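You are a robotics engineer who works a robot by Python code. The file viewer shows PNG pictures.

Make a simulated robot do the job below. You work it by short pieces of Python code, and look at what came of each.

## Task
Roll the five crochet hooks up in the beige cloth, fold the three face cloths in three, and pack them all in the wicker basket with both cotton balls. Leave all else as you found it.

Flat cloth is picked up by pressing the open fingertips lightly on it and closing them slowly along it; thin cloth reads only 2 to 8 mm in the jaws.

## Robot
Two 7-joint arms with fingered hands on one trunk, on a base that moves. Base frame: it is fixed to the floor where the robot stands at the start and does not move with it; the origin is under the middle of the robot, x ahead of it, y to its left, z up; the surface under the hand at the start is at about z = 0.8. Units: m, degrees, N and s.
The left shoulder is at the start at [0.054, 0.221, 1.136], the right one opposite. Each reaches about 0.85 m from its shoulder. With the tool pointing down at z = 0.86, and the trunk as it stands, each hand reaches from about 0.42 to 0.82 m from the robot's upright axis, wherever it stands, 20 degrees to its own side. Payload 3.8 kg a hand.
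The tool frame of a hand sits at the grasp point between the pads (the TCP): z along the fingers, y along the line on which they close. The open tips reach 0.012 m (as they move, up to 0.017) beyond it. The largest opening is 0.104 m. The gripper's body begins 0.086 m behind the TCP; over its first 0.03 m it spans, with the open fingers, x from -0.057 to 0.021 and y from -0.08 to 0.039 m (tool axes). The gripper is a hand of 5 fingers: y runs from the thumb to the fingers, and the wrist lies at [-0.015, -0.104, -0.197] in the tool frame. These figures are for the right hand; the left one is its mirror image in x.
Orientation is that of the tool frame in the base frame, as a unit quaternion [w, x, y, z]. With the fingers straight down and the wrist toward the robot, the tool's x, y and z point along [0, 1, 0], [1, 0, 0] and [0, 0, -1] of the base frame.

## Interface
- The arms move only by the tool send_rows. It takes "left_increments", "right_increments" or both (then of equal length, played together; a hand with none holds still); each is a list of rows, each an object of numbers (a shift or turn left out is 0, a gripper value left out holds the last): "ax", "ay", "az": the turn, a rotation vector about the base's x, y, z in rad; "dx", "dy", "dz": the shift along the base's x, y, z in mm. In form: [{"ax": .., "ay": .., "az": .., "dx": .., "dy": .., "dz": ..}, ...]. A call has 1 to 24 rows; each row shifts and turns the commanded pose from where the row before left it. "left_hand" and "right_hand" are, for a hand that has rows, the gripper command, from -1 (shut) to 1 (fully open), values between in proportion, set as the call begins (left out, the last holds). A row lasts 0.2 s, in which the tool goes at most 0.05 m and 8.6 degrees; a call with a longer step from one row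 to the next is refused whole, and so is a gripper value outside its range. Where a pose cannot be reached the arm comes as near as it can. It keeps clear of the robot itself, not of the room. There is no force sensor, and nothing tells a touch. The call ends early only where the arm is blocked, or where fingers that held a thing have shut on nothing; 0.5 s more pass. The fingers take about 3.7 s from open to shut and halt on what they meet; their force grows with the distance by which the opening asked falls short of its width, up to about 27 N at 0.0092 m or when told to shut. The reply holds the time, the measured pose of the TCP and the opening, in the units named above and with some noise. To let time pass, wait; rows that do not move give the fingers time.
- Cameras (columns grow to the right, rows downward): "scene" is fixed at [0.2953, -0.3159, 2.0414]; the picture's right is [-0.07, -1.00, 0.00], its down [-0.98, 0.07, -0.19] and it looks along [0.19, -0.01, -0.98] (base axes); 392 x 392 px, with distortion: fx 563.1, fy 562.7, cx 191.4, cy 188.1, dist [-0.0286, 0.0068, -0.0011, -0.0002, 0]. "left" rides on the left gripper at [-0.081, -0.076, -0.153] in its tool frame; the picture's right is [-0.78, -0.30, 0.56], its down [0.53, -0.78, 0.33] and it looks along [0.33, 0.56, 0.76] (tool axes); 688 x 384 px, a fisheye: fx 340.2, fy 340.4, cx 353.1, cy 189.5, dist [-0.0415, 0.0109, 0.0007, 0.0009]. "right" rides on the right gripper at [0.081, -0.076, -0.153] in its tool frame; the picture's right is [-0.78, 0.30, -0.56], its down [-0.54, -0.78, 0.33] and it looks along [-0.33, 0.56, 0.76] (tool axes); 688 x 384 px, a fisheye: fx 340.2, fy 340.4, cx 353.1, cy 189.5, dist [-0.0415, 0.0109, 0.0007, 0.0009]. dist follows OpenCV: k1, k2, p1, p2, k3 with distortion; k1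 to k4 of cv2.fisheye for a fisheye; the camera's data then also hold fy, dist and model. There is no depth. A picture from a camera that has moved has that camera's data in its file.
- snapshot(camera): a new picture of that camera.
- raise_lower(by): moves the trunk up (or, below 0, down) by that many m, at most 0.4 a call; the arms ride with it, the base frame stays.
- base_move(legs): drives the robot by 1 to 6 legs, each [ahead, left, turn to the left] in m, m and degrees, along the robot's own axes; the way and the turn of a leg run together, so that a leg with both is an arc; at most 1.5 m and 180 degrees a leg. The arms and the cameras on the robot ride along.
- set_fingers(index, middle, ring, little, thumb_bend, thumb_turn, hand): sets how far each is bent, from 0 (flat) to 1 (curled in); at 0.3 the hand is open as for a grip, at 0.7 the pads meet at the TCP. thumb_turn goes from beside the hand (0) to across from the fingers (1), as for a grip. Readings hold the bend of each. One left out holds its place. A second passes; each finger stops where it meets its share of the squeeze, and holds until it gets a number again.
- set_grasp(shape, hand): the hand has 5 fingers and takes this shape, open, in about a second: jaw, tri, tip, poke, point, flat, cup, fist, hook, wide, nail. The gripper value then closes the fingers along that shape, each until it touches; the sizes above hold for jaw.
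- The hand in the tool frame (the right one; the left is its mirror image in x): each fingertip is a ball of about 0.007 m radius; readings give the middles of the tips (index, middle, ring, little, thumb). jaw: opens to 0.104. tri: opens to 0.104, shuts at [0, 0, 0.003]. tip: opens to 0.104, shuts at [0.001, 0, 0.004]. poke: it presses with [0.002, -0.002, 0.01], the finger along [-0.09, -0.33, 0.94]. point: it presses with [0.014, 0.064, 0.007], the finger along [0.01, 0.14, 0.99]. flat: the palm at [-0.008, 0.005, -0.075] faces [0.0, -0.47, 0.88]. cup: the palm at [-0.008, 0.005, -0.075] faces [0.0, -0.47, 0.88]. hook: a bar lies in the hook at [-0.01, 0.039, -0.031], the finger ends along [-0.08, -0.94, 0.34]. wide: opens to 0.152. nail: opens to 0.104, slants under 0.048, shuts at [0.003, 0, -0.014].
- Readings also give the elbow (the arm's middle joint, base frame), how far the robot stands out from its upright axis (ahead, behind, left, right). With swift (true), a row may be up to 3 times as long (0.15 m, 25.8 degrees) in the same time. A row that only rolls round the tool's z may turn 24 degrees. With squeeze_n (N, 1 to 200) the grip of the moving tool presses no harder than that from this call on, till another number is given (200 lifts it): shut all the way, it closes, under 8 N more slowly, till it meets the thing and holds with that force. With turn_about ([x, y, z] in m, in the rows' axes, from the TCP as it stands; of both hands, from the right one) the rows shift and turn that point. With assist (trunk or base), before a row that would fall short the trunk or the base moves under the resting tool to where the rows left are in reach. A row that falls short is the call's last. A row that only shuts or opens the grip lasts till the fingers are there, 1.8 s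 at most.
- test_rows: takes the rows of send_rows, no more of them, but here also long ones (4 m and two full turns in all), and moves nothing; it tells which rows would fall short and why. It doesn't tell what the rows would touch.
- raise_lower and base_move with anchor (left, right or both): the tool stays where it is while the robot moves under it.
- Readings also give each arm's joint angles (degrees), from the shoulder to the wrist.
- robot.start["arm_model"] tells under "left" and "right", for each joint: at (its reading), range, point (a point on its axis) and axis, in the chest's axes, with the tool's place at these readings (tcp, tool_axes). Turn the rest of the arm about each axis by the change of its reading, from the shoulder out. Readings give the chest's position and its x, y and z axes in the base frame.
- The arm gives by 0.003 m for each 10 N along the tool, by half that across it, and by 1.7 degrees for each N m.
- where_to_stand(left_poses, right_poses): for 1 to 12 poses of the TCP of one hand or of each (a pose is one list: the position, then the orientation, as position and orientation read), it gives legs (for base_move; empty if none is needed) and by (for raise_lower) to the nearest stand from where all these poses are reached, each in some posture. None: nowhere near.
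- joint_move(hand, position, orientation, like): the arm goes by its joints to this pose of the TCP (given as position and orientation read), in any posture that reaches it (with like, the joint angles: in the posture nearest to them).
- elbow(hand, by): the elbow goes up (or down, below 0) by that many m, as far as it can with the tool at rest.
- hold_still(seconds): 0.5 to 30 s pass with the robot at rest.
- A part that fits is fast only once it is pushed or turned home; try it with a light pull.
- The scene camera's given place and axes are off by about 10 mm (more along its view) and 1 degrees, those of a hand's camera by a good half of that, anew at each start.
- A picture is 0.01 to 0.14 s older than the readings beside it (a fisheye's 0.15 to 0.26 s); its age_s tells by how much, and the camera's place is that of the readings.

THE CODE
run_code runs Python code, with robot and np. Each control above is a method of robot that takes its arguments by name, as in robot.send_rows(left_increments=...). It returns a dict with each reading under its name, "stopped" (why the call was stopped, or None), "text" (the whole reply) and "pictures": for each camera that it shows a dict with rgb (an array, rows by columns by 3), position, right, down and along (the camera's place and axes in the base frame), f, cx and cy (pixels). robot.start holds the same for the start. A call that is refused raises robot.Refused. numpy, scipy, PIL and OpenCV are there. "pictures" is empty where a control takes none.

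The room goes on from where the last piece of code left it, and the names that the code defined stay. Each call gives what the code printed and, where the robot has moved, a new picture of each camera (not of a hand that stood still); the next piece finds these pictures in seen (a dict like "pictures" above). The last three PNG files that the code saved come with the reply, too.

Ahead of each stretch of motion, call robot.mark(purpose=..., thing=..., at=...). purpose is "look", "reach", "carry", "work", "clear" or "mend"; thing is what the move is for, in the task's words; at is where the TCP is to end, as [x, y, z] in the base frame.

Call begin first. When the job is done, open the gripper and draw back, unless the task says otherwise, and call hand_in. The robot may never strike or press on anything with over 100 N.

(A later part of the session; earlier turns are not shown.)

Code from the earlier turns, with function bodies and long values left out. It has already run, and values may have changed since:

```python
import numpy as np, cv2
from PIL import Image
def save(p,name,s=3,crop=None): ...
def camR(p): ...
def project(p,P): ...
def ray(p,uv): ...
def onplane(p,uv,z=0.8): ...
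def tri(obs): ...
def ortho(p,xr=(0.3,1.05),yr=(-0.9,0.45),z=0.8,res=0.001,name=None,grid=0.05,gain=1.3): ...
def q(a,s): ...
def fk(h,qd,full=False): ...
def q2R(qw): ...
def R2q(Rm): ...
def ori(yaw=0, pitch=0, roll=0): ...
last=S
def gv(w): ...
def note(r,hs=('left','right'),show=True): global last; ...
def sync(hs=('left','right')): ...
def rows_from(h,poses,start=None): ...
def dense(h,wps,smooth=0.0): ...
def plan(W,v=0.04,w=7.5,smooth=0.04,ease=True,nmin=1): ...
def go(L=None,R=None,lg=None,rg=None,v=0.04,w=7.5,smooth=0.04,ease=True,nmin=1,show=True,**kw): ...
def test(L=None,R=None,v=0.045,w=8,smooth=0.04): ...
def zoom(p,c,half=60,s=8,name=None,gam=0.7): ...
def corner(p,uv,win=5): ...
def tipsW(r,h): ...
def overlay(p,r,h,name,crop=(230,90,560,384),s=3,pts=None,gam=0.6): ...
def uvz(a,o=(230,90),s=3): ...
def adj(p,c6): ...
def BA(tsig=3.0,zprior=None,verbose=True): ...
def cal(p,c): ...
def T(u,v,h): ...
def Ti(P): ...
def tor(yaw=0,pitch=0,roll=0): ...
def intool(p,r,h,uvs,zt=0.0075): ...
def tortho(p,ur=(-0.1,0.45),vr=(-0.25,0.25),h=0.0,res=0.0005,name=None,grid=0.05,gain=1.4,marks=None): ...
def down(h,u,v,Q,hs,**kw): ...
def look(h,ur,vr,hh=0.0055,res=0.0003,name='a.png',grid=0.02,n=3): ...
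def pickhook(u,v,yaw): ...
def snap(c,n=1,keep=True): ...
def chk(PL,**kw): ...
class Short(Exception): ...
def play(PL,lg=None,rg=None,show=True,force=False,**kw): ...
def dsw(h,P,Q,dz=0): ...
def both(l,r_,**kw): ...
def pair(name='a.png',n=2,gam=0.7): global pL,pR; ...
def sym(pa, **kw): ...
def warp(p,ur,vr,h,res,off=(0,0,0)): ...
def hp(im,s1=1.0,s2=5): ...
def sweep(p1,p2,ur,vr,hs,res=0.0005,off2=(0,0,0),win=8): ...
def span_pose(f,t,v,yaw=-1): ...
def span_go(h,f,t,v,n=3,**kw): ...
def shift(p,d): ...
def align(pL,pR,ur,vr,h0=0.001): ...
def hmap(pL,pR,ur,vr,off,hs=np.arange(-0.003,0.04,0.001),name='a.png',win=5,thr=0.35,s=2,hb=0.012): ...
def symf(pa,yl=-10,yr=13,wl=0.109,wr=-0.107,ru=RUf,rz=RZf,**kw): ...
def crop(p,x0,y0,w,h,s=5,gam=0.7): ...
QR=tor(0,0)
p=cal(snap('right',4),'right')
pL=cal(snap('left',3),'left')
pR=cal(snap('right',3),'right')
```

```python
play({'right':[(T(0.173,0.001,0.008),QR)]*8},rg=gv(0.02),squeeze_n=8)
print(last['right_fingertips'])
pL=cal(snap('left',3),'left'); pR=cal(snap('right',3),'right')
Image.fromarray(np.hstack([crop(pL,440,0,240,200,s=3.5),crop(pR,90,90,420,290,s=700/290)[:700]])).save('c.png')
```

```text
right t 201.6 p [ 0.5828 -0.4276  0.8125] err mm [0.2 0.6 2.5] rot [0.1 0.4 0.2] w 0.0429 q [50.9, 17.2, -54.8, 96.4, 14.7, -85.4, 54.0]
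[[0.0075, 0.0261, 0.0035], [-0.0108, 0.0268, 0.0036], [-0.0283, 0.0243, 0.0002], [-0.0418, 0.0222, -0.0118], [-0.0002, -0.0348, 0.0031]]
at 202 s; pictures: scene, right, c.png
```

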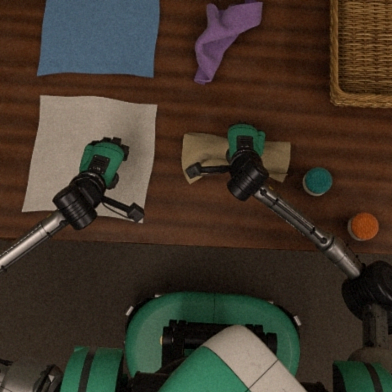

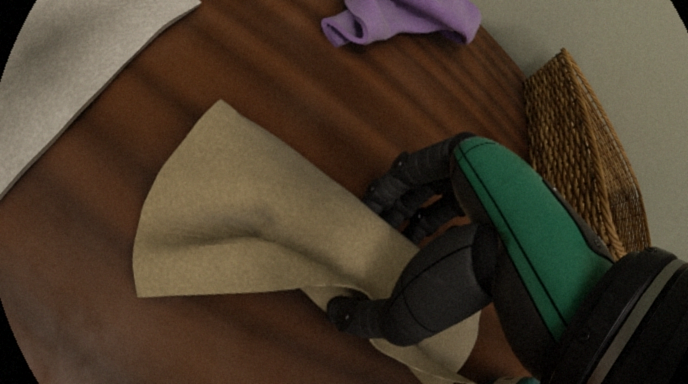

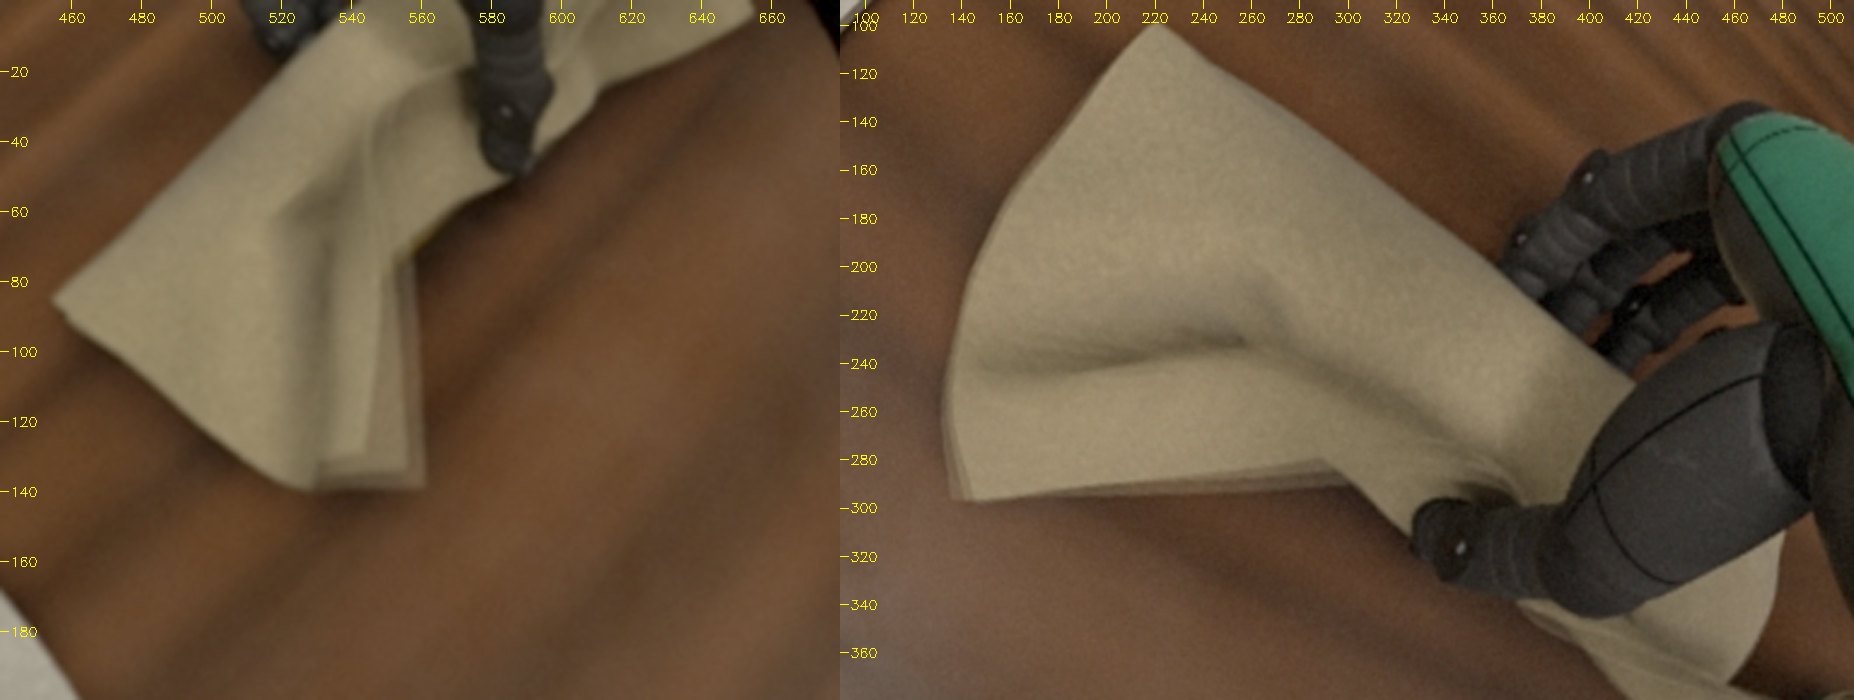

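```python
pL=cal(snap('left',4),'left'); pR=cal(snap('right',4),'right')
Image.fromarray(np.hstack([crop(pL,440,0,240,200,s=3.5),crop(pR,90,90,420,290,s=700/290)[:700]])).save('c.png')
s=cal(snap('scene',4),'scene'); tortho(s,ur=(0.04,0.28),vr=(-0.2,0.2),h=0.015,res=0.0004,name='s.png',grid=0.02)
```

```text
at 206 s; pictures: c.png, s.png
```

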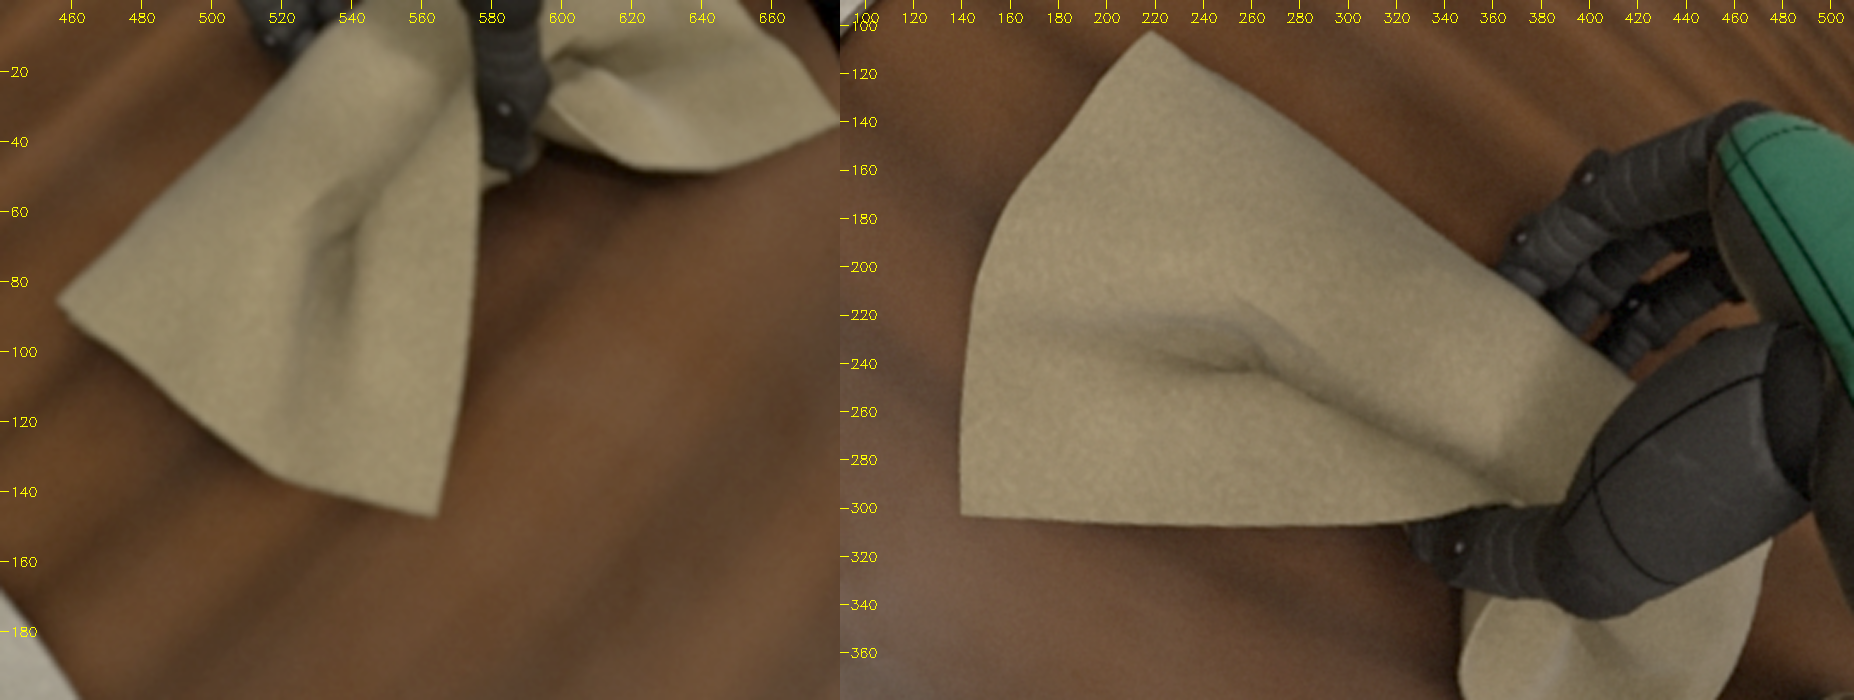

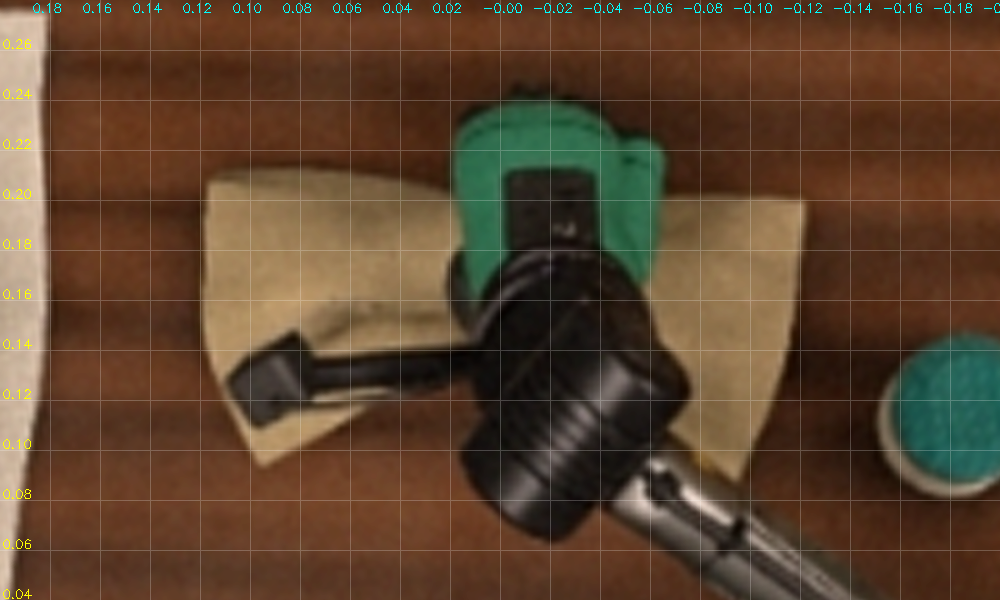

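```python
robot.mark(purpose='work',thing='beige cloth',at=T(0.162,0.001,0.042).tolist())
play({'right':[(T(u,0.001,h),tor(4*i/7,p)) for i,(u,h,p) in enumerate([(0.171,0.010,0),(0.168,0.011,0),(0.165,0.012,1),(0.163,0.014,2),(0.162,0.019,4),(0.162,0.027,6),(0.162,0.036,8),(0.162,0.042,10)])]},rg=gv(0.078))
def two(name='c.png',n=3):
    global pL,pR
    pL=cal(snap('left',n),'left'); pR=cal(snap('right',n),'right')
    Image.fromarray(np.hstack([crop(pL,440,0,240,200,s=3.5),crop(pR,90,90,420,290,s=700/290)[:700]])).save(name)
two()
```

```text
right t 208.6 p [ 0.5716 -0.4264  0.8448] err mm [-0.1  0.3  0.8] rot [ 0.1  0.3 -0.1] w 0.0788 q [55.7, 14.7, -50.5, 93.7, 26.2, -94.0, 46.3]
at 209 s; pictures: scene, right, c.png
```

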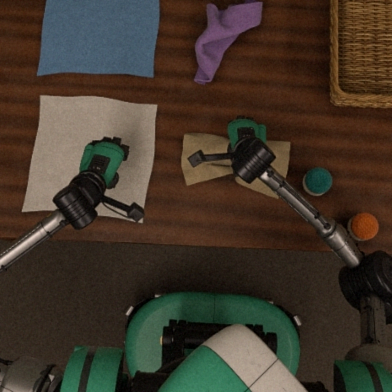

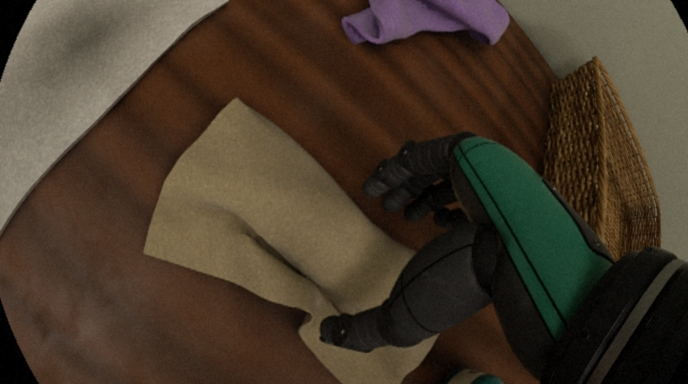

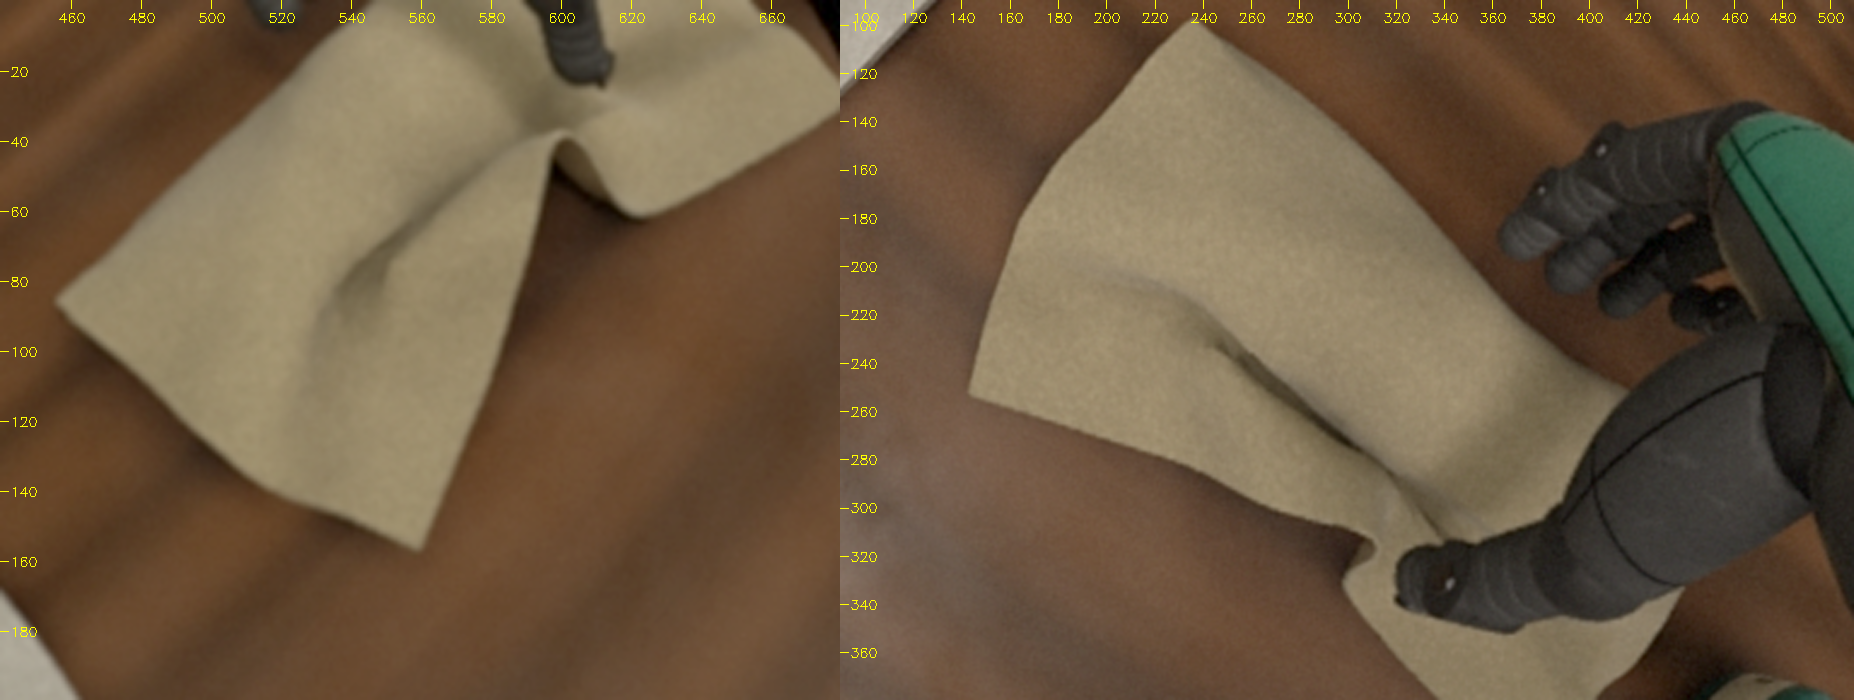

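```python
a=tortho(pR,ur=(0.06,0.26),vr=(-0.14,0.14),h=0.010,res=0.0004,grid=0.02,marks=[Ti(t) for t in tipsW(last,'right')])
s=cal(snap('scene',4),'scene'); b=tortho(s,ur=(0.06,0.26),vr=(-0.14,0.14),h=0.015,res=0.0004,grid=0.02)
Image.fromarray(np.hstack([a,b])).save('o.png')
for h in ('left','right'): print([j['range'] for j in robot.start['arm_model'][h]['joints']] if 'joints' in robot.start['arm_model'][h] else robot.start['arm_model'][h])
```

```text
{'at': [86.2, 20.44, -74.31, 107.19, 44.56, -97.65, 77.01], 'range': [[-66.0, 170.0], [-23.0, 147.0], [-147.0, 147.0], [2.0, 144.0], [-164.0, 164.0], [-115.0, 115.0], [-172.0, 172.0]], 'point': [[0.0397, 0.1522, 0.0002], [0.0397, 0.2212, 0.0002], [0.1217, 0.2518, -0.0052], [0.3232, 0.2965, -0.0106], [0.3592, 0.1972, 0.0166], [0.3728, -0.018, 0.0735], [0.4123, -0.018, 0.0351]], 'axis': [[0.0, -1.0, 0.0001], [0.0661, 0.0001, 0.9978], [-0.935, -0.3492, 0.062], [0.0306, -0.2534, -0.9669], [-0.0613, 0.965, -0.2549], [-0.6782, -0.2276, -0.6987], [-0.7176, 0.0004, 0.6964]], 'slides': [False, False, False, False, False, False, False], 'tcp': [0.5064, -0.0332, -0.1053], 'tool_axes': [[-0.0017, 1.0, -0.0023], [0.9881, 0.0021, 0.154], [0.154, -0.002, -0.9881]]}
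{'at': [39.12, 137.41, -47.66, 136.22, 103.74, -22.67, 17.6], 'range': [[-66.0, 170.0], [-23.0, 147.0], [-147.0, 147.0], [2.0, 144.0], [-164.0, 164.0], [-115.0, 115.0], [-172.0, 172.0]], 'point': [[0.0397, -0.152, 0.0002], [0.0397, -0.221, 0.0002], [-0.001, -0.2803, 0.0503], [-0.0711, -0.4347, 0.1681], [0.0333, -0.4484, 0.14], [0.2375, -0.4234, 0.0538], [0.2766, -0.4236, 0.0151]], 'axis': [[0.0, -1.0, 0.0001], [-0.7757, 0.0, -0.6311], [-0.4646, -0.6767, 0.5712], [0.2858, 0.4959, 0.82], [0.9154, 0.112, -0.3868], [0.2076, -0.9543, 0.2151], [0.7117, -0.0035, -0.7025]], 'slides': [False, False, False, False, False, False, False], 'tcp': [0.3696, -0.4091, -0.1262], 'tool_axes': [[0.005, 1.0, 0.0001], [0.9893, -0.005, 0.1456], [0.1456, -0.0006, -0.9893]]}
at 209 s; pictures: o.png
```

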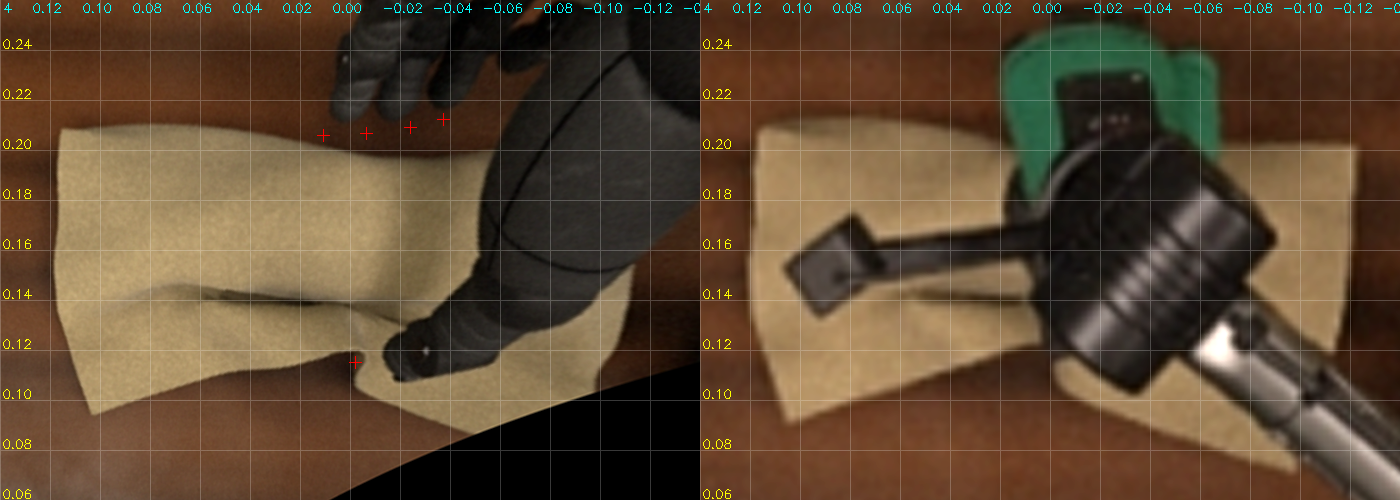

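```python
robot.mark(purpose='reach',thing='roll of crochet hooks',at=T(0.169,0.018,0.013).tolist())
Qg=tor(3,10)
play({'right':[(T(u,v,h),Qg) for u,v,h in [(0.166,0.008,0.038),(0.170,0.015,0.030),(0.171,0.018,0.021),(0.171,0.018,0.0165)]]},show=False)
play({'right':[(T(0.170,0.018,h),Qg) for h in (0.016,0.0155,0.015,0.014,0.0135,0.013,0.013,0.013)]},rg=gv(0.02),squeeze_n=8)
print(last['right_fingertips'])
two()
```

```text
right t 211.9 p [ 0.5828 -0.4113  0.8168] err mm [ 0.9 -0.4  1.8] rot [ 0.   0.3 -0. ] w 0.0246 q [55.1, 11.6, -52.4, 87.8, 23.4, -90.0, 47.3]
[[0.0069, 0.0167, 0.0041], [-0.011, 0.0169, 0.0043], [-0.0274, 0.0144, -0.0004], [-0.0426, 0.0137, -0.0118], [0.0002, -0.0237, 0.0026]]
at 212 s; pictures: scene, right, c.png
```

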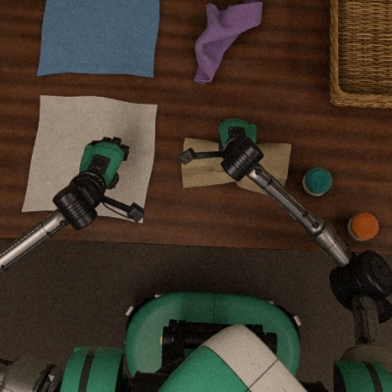

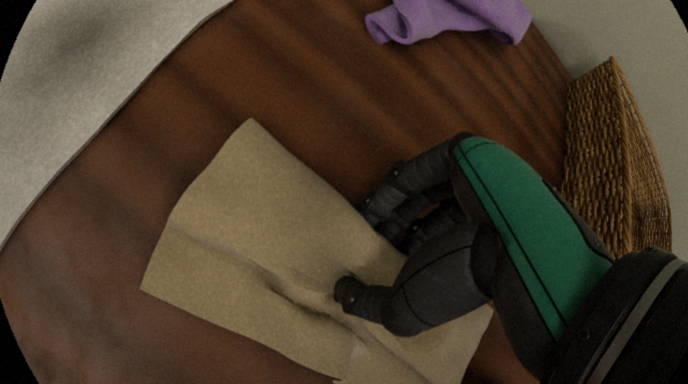

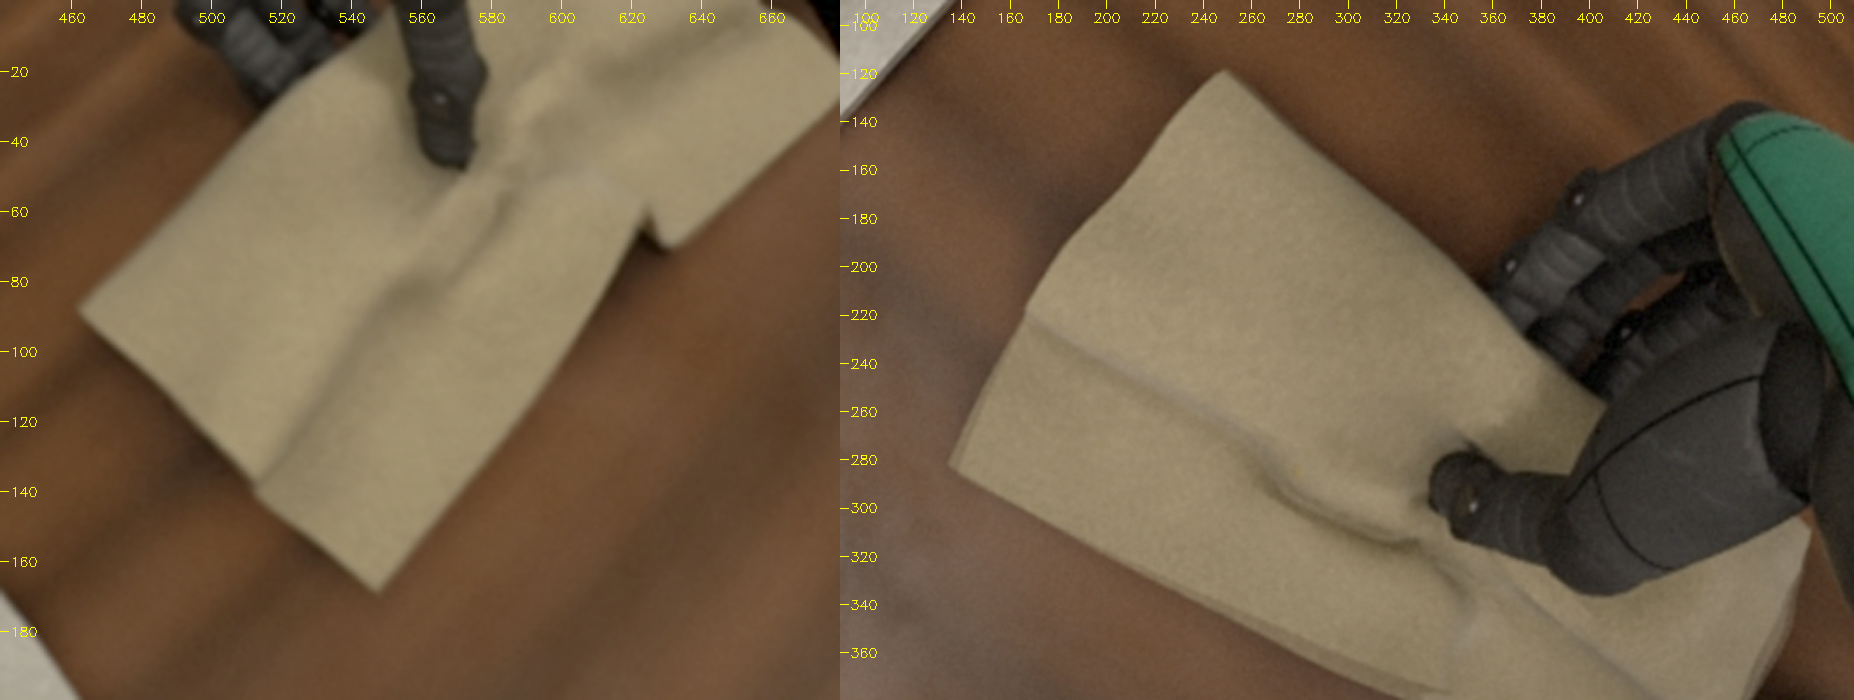

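```python
robot.mark(purpose='work',thing='roll of crochet hooks',at=T(0.175,0.018,0.07).tolist())
play({'right':[(T(u,0.018,h),tor(3,p)) for u,h,p in [(0.170,0.018,10),(0.170,0.026,8),(0.171,0.036,5),(0.172,0.047,0),(0.174,0.058,-5),(0.175,0.066,-9),(0.175,0.070,-11)]]})
print(last['right_fingertips'])
two()
```

```text
right t 214.0 p [ 0.5868 -0.4118  0.8726] err mm [-0.  -0.2  0.6] rot [ 0.1  0.1 -0. ] w 0.0211 q [53.0, 18.7, -56.6, 105.4, 8.5, -85.6, 55.8]
[[0.0069, 0.0167, 0.0041], [-0.011, 0.0169, 0.0043], [-0.0279, 0.0181, -0.0002], [-0.043, 0.0186, -0.012], [0.0004, -0.0187, 0.0021]]
at 214 s; pictures: scene, right, c.png
```

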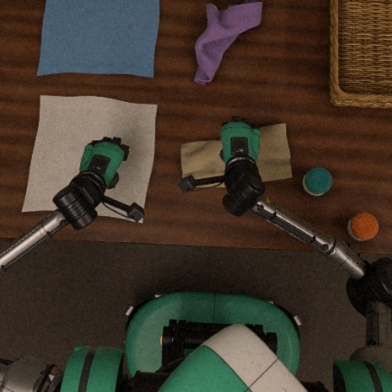

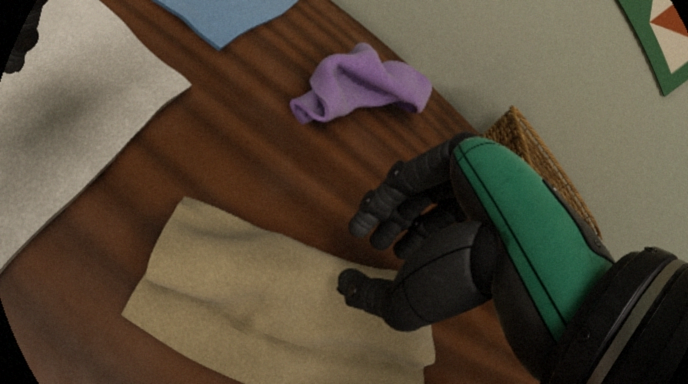

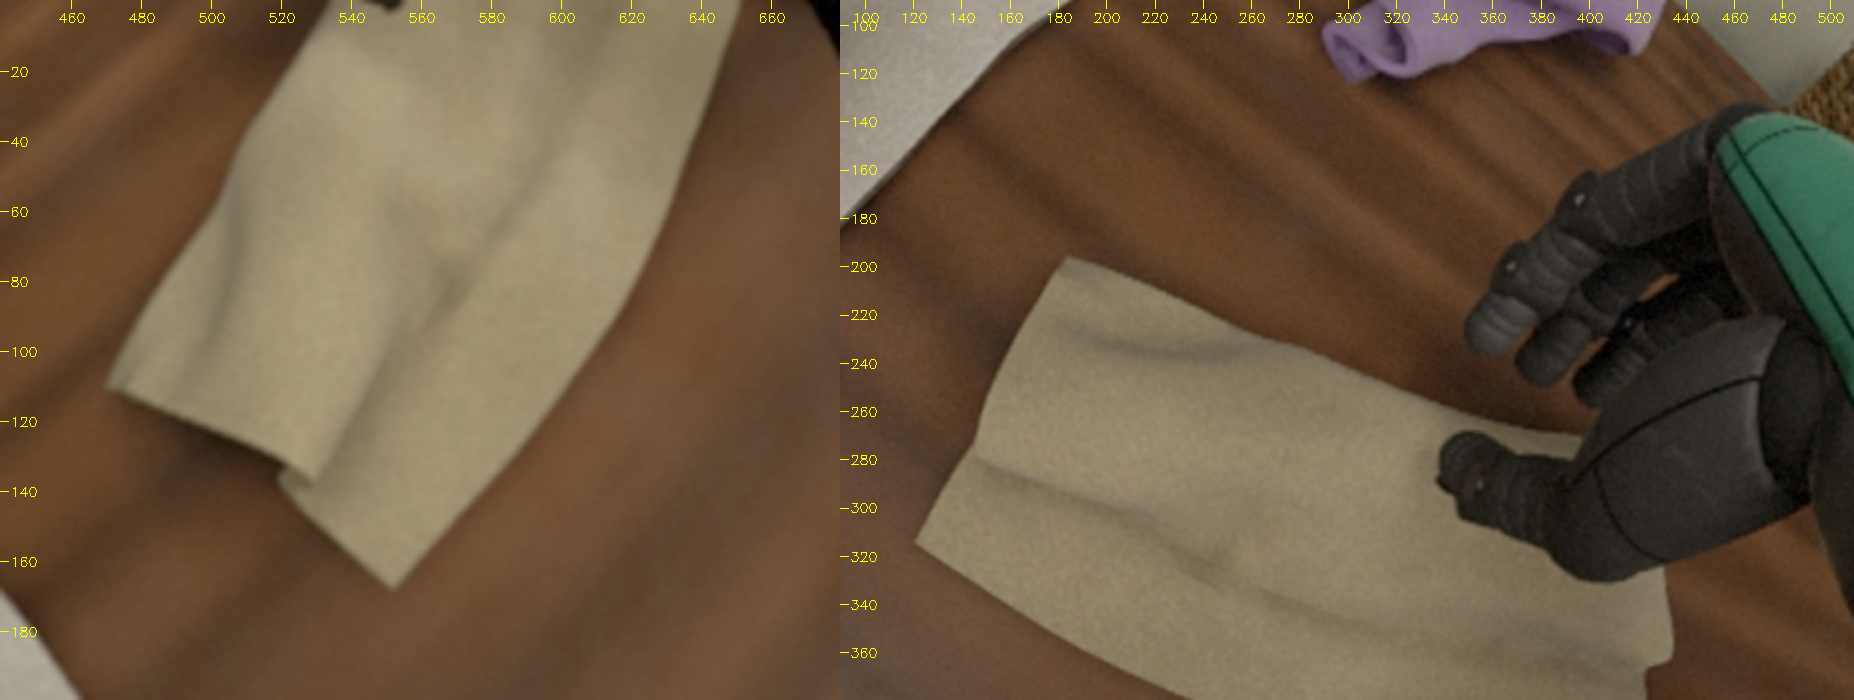

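```python
pL=cal(snap('left',6),'left'); pR=cal(snap('right',6),'right')
a=tortho(pR,ur=(0.04,0.28),vr=(-0.15,0.15),h=0.010,res=0.0004,grid=0.02,marks=[Ti(t) for t in tipsW(last,'right')])
s=cal(snap('scene',8),'scene'); b=tortho(s,ur=(0.04,0.28),vr=(-0.15,0.15),h=0.015,res=0.0004,grid=0.02)
c=tortho(pL,ur=(0.04,0.28),vr=(-0.15,0.15),h=0.015,res=0.0004,grid=0.02)
Image.fromarray(np.vstack([np.hstack([a,b]),np.hstack([c,0*c])])).save('o.png')
def enh(p,box,s=3):
    x0,y0,x1,y1=box; g=p['rgb'][y0:y1,x0:x1].astype(float).mean(2); g=cv2.GaussianBlur(g,(0,0),1.0)
    lo,hi=np.percentile(g,35),np.percentile(g,99.5)
    return cv2.resize(np.uint8(np.clip((g-lo)/(hi-lo),0,1)*255),None,fx=s,fy=s,interpolation=cv2.INTER_CUBIC)
Image.fromarray(np.hstack([enh(pL,(440,0,688,200)),enh(pR,(100,184,460,384))])).save('e.png')
```

```text
at 215 s; pictures: o.png, e.png
```

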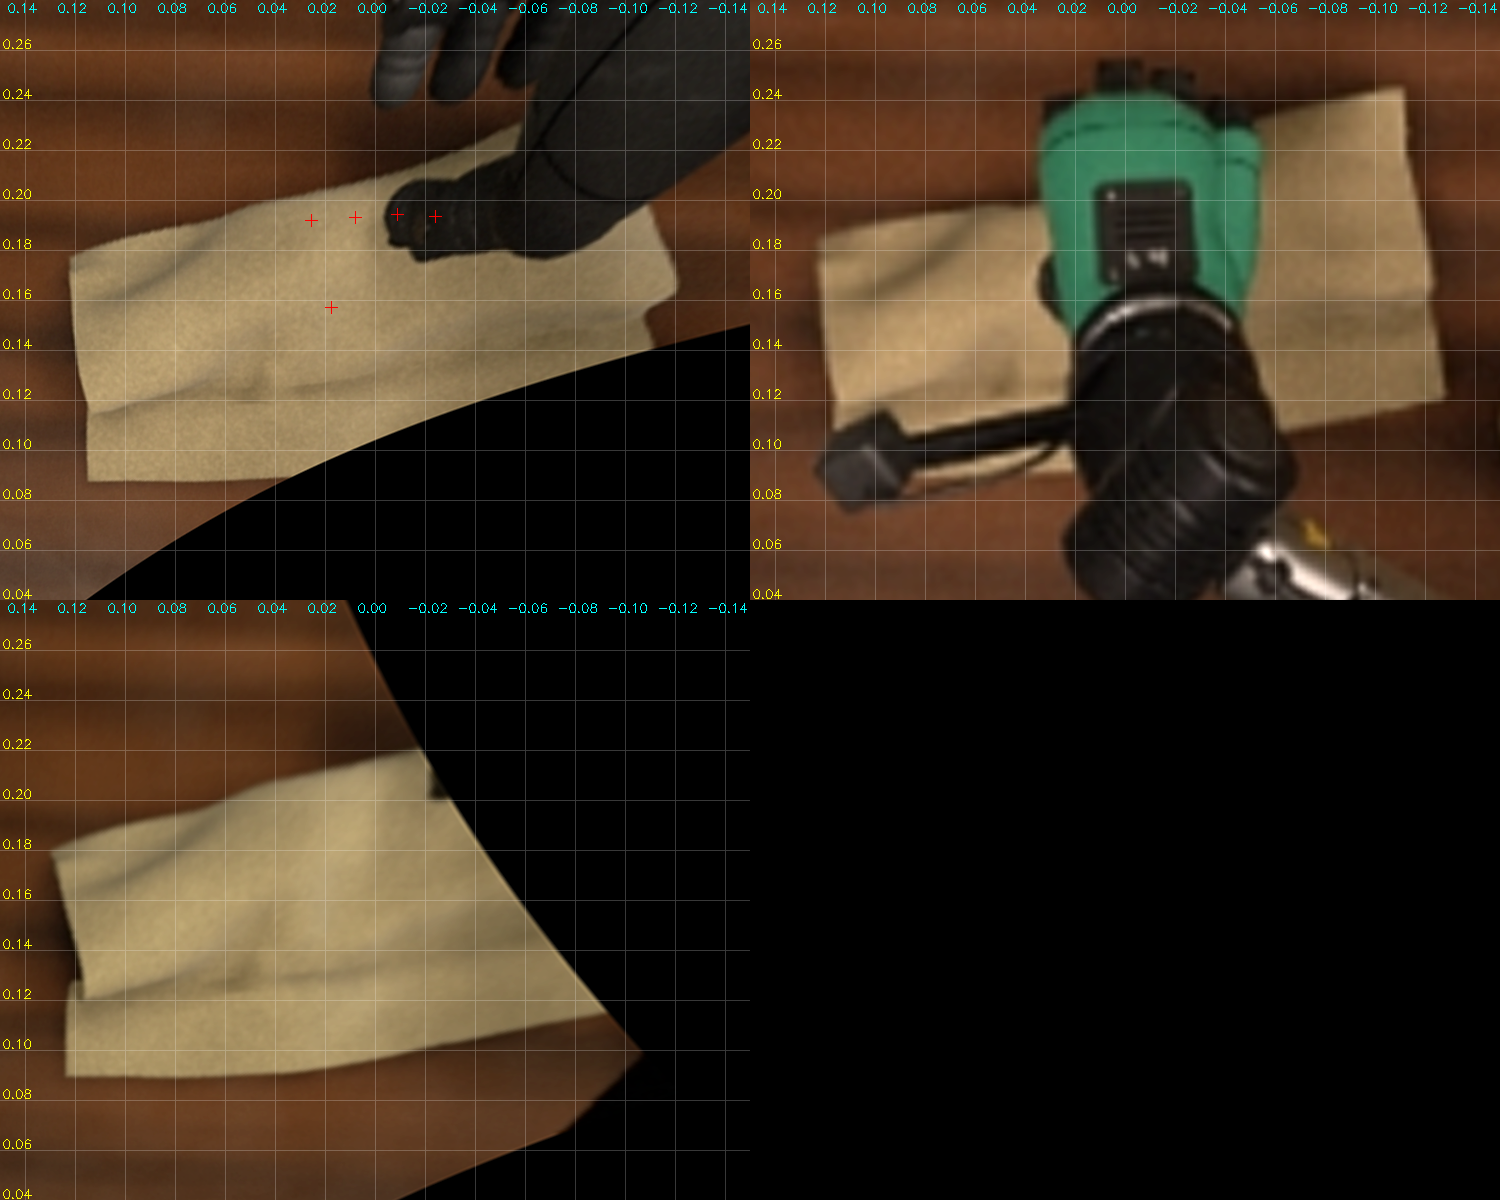

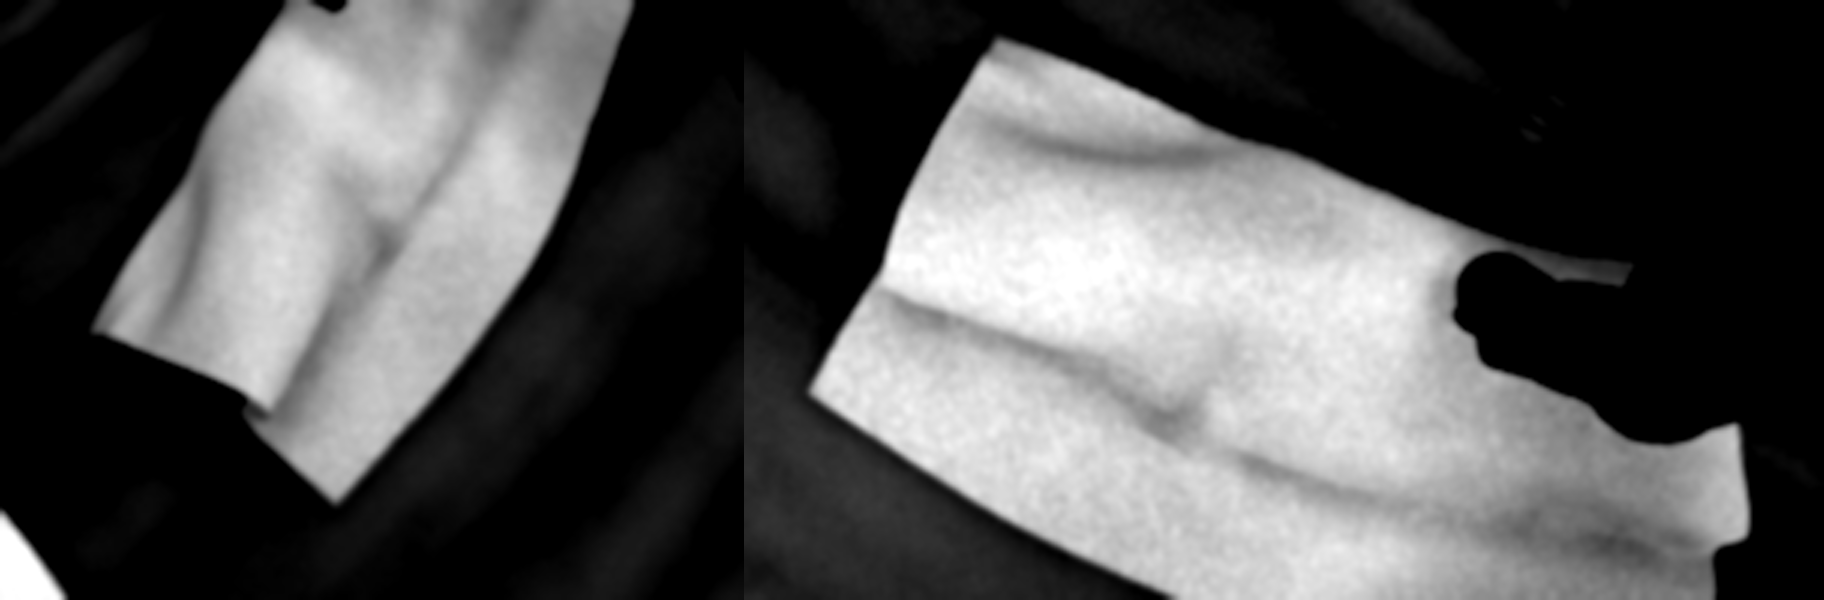

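```python
pL=cal(snap('left',10),'left'); pR=cal(snap('right',10),'right')
for ur,vr in [((0.09,0.115),(0.04,0.10)),((0.20,0.28),(0.10,0.2))]:
    print(align(pL,pR,ur,vr,h0=0.002))
off,_=align(pL,pR,(0.20,0.28),(0.10,0.2),h0=0.002)
H,Cm=hmap(pL,pR,(0.08,0.24),(-0.08,0.14),off,hs=np.arange(-0.003,0.05,0.001),name='h.png',win=7,thr=0.25,hb=0.015)
```

```text
((np.float64(-0.005000000000000001), np.float64(-0.0034999999999999996), -0.0053), 0.8517310619354248)
((np.float64(-0.005000000000000001), np.float64(0.0009999999999999992), -0.0053), 0.791111946105957)
at 215 s; pictures: h.png
```

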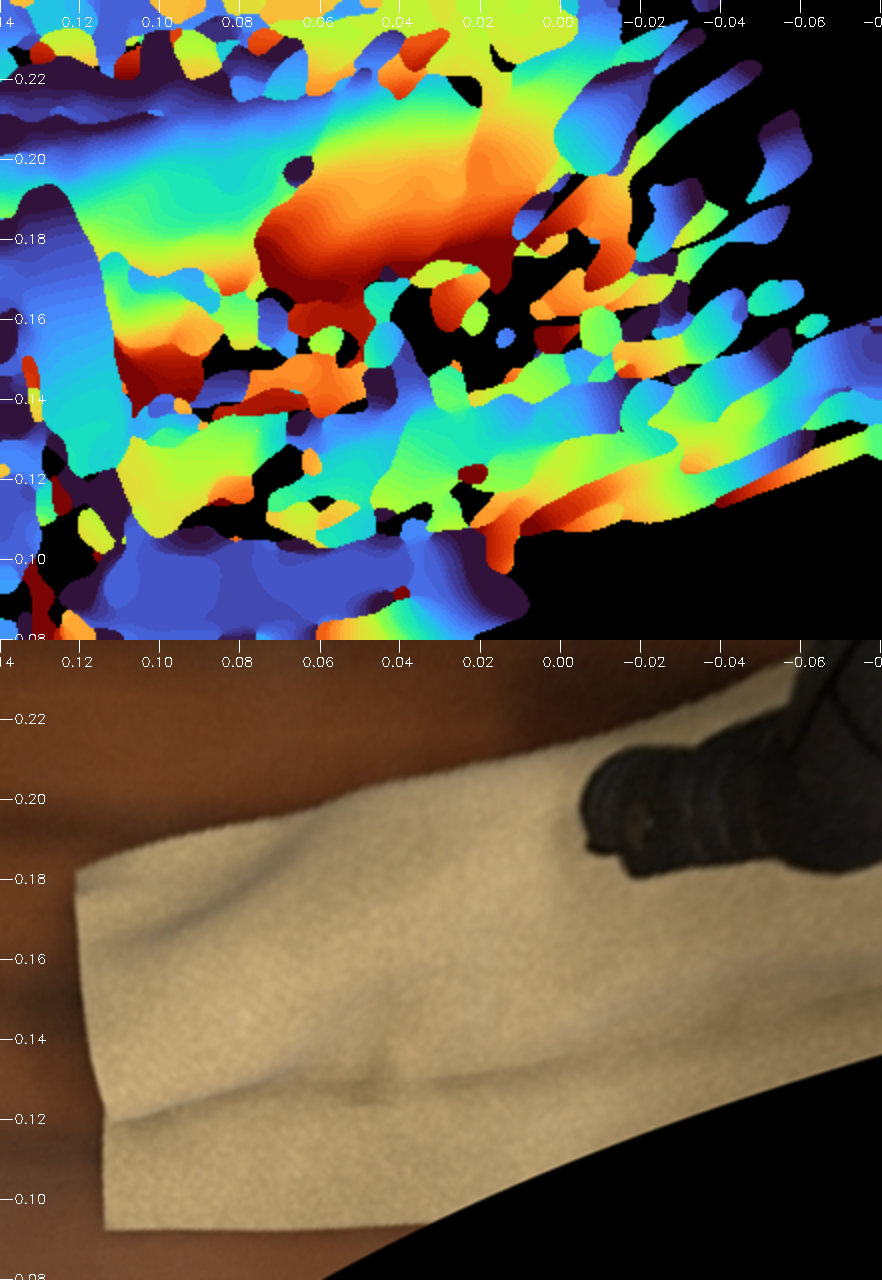

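```python
robot.mark(purpose='mend',thing='roll of crochet hooks',at=T(0.166,0.002,0.0065).tolist())
Qg=tor(12,-1)
pa=[(0.174,0.016,0.068,4,-10),(0.172,0.012,0.064,6,-8),(0.170,0.008,0.060,8,-6),(0.168,0.005,0.056,10,-4),(0.167,0.003,0.052,11,-3),(0.166,0.002,0.048,12,-2),(0.166,0.002,0.044,12,-1),(0.166,0.002,0.040,12,-1),(0.166,0.002,0.035,12,-1),(0.166,0.002,0.030,12,-1),(0.166,0.002,0.024,12,-1)]
play({'right':[(T(u,v,h),tor(y,p)) for u,v,h,y,p in pa]},rg=gv(0.088))
p=look('right',(0.06,0.26),(-0.10,0.14),hh=0.003,res=0.0003,name='o.png')
```

```text
right t 217.2 p [ 0.5766 -0.4265  0.826 ] err mm [ 0.8 -0.2 -0. ] rot [0.1 0.  0.2] w 0.0859 q [51.2, 21.7, -54.3, 101.0, 21.3, -80.0, 44.2]
at 217 s; pictures: scene, right, o.png
```

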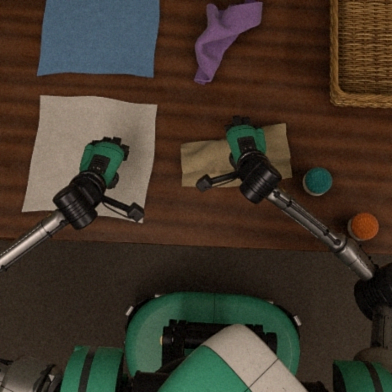

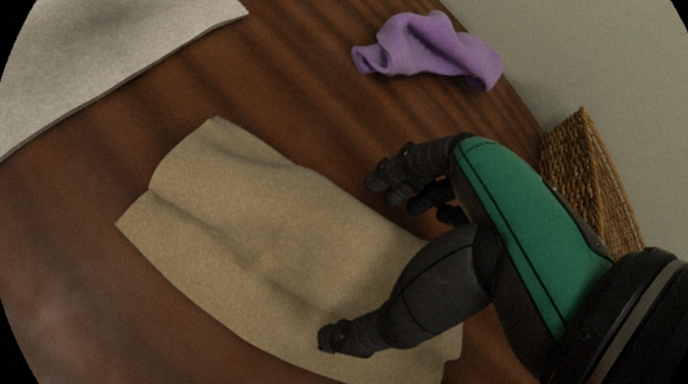

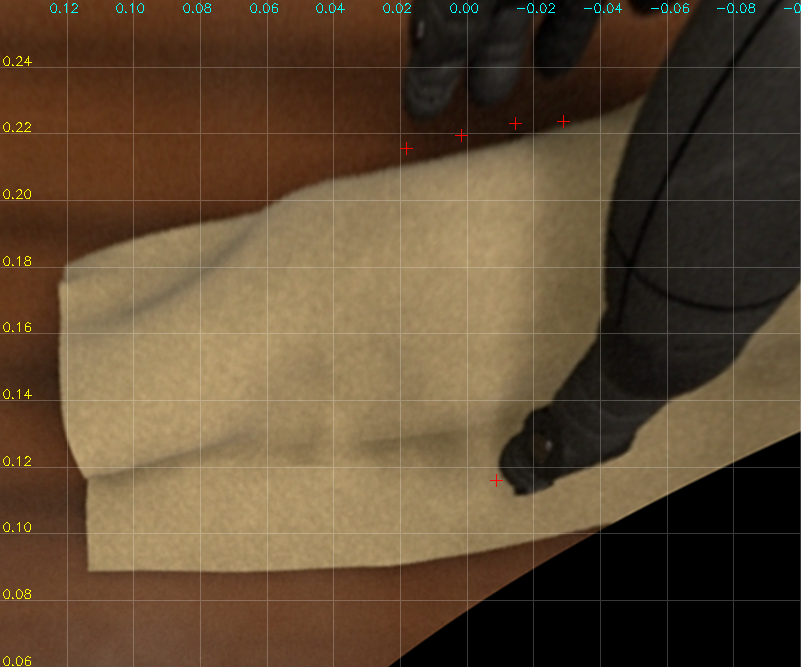

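```python
play({'right':[(T(0.169,0.003,h),Qg) for h in (0.016,0.010,0.007)]})
play({'right':[(T(0.169,0.003,0.007),Qg)]*12},rg=-1,squeeze_n=12)
print(last['right_fingertips'])
two()
```

```text
right t 218.1 p [ 0.5786 -0.4258  0.809 ] err mm [-0.3 -0.1  0. ] rot [0.1 0.  0.2] w 0.0859 q [50.9, 21.9, -56.0, 99.1, 20.7, -77.4, 45.0]
right t 223.3 p [ 0.5791 -0.4255  0.8111] err mm [0.2 0.2 2.1] rot [ 0.3 -0.1  0.2] w 0.0456 q [51.0, 21.9, -55.8, 99.3, 20.9, -77.5, 45.0]
[[0.0072, 0.0219, 0.0037], [-0.011, 0.0217, 0.0034], [-0.0285, 0.0209, 0.0005], [-0.0428, 0.043, -0.0116], [0.0015, -0.043, 0.0028]]
at 223 s; pictures: scene, right, c.png
```

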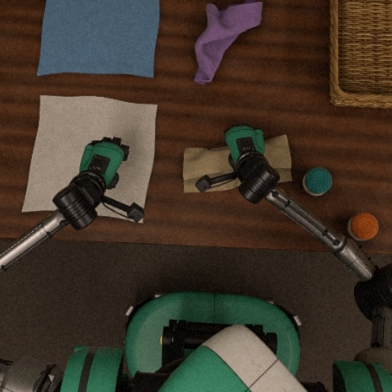

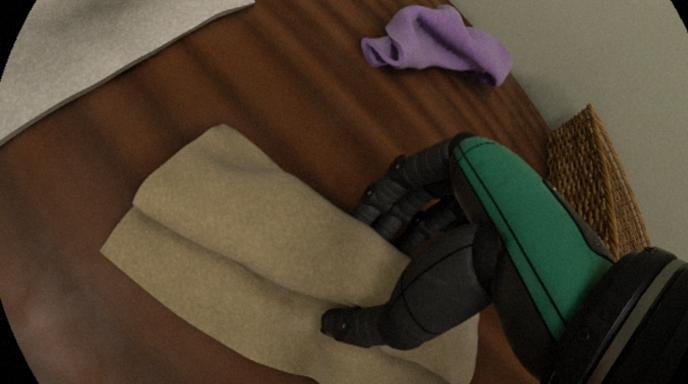

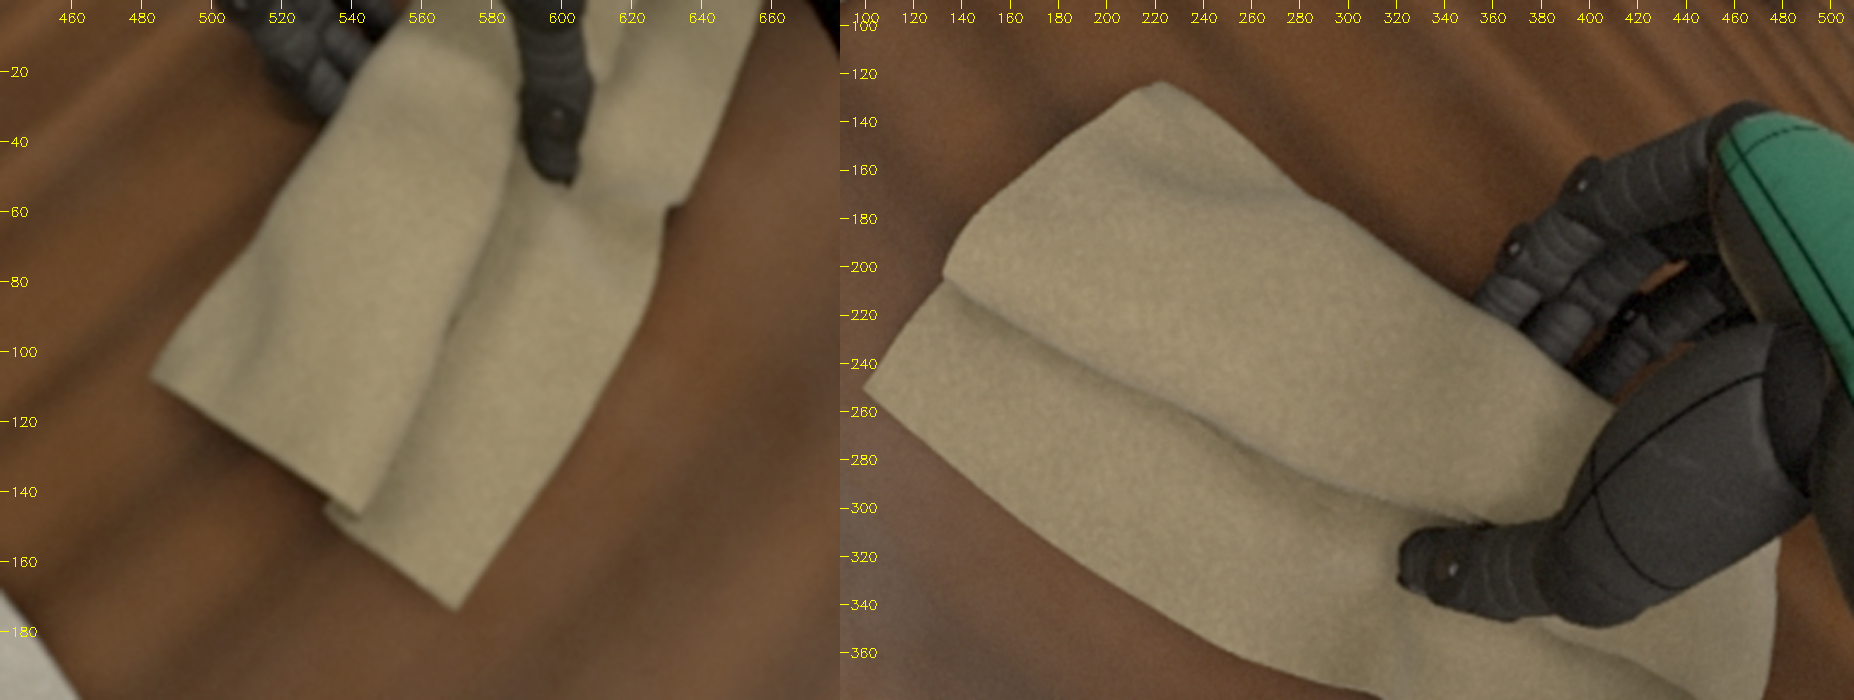

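```python
robot.mark(purpose='work',thing='roll of crochet hooks',at=T(0.175,0.003,0.07).tolist())
play({'right':[(T(0.169,0.003,h),Qg) for h in (0.010,0.014,0.019,0.024,0.028)]})
print(last['right_fingertips'])
two()
```

```text
right t 224.8 p [ 0.5797 -0.4261  0.83  ] err mm [ 0.8 -0.4 -0. ] rot [ 0.2 -0.   0.2] w 0.0232 q [52.3, 21.8, -54.7, 100.6, 22.1, -80.0, 44.4]
[[0.0066, 0.0087, 0.0036], [-0.0112, 0.0124, 0.0042], [-0.027, 0.0178, 0.0003], [-0.0428, 0.043, -0.0116], [-0.0004, -0.0273, 0.0029]]
at 225 s; pictures: scene, right, c.png
```

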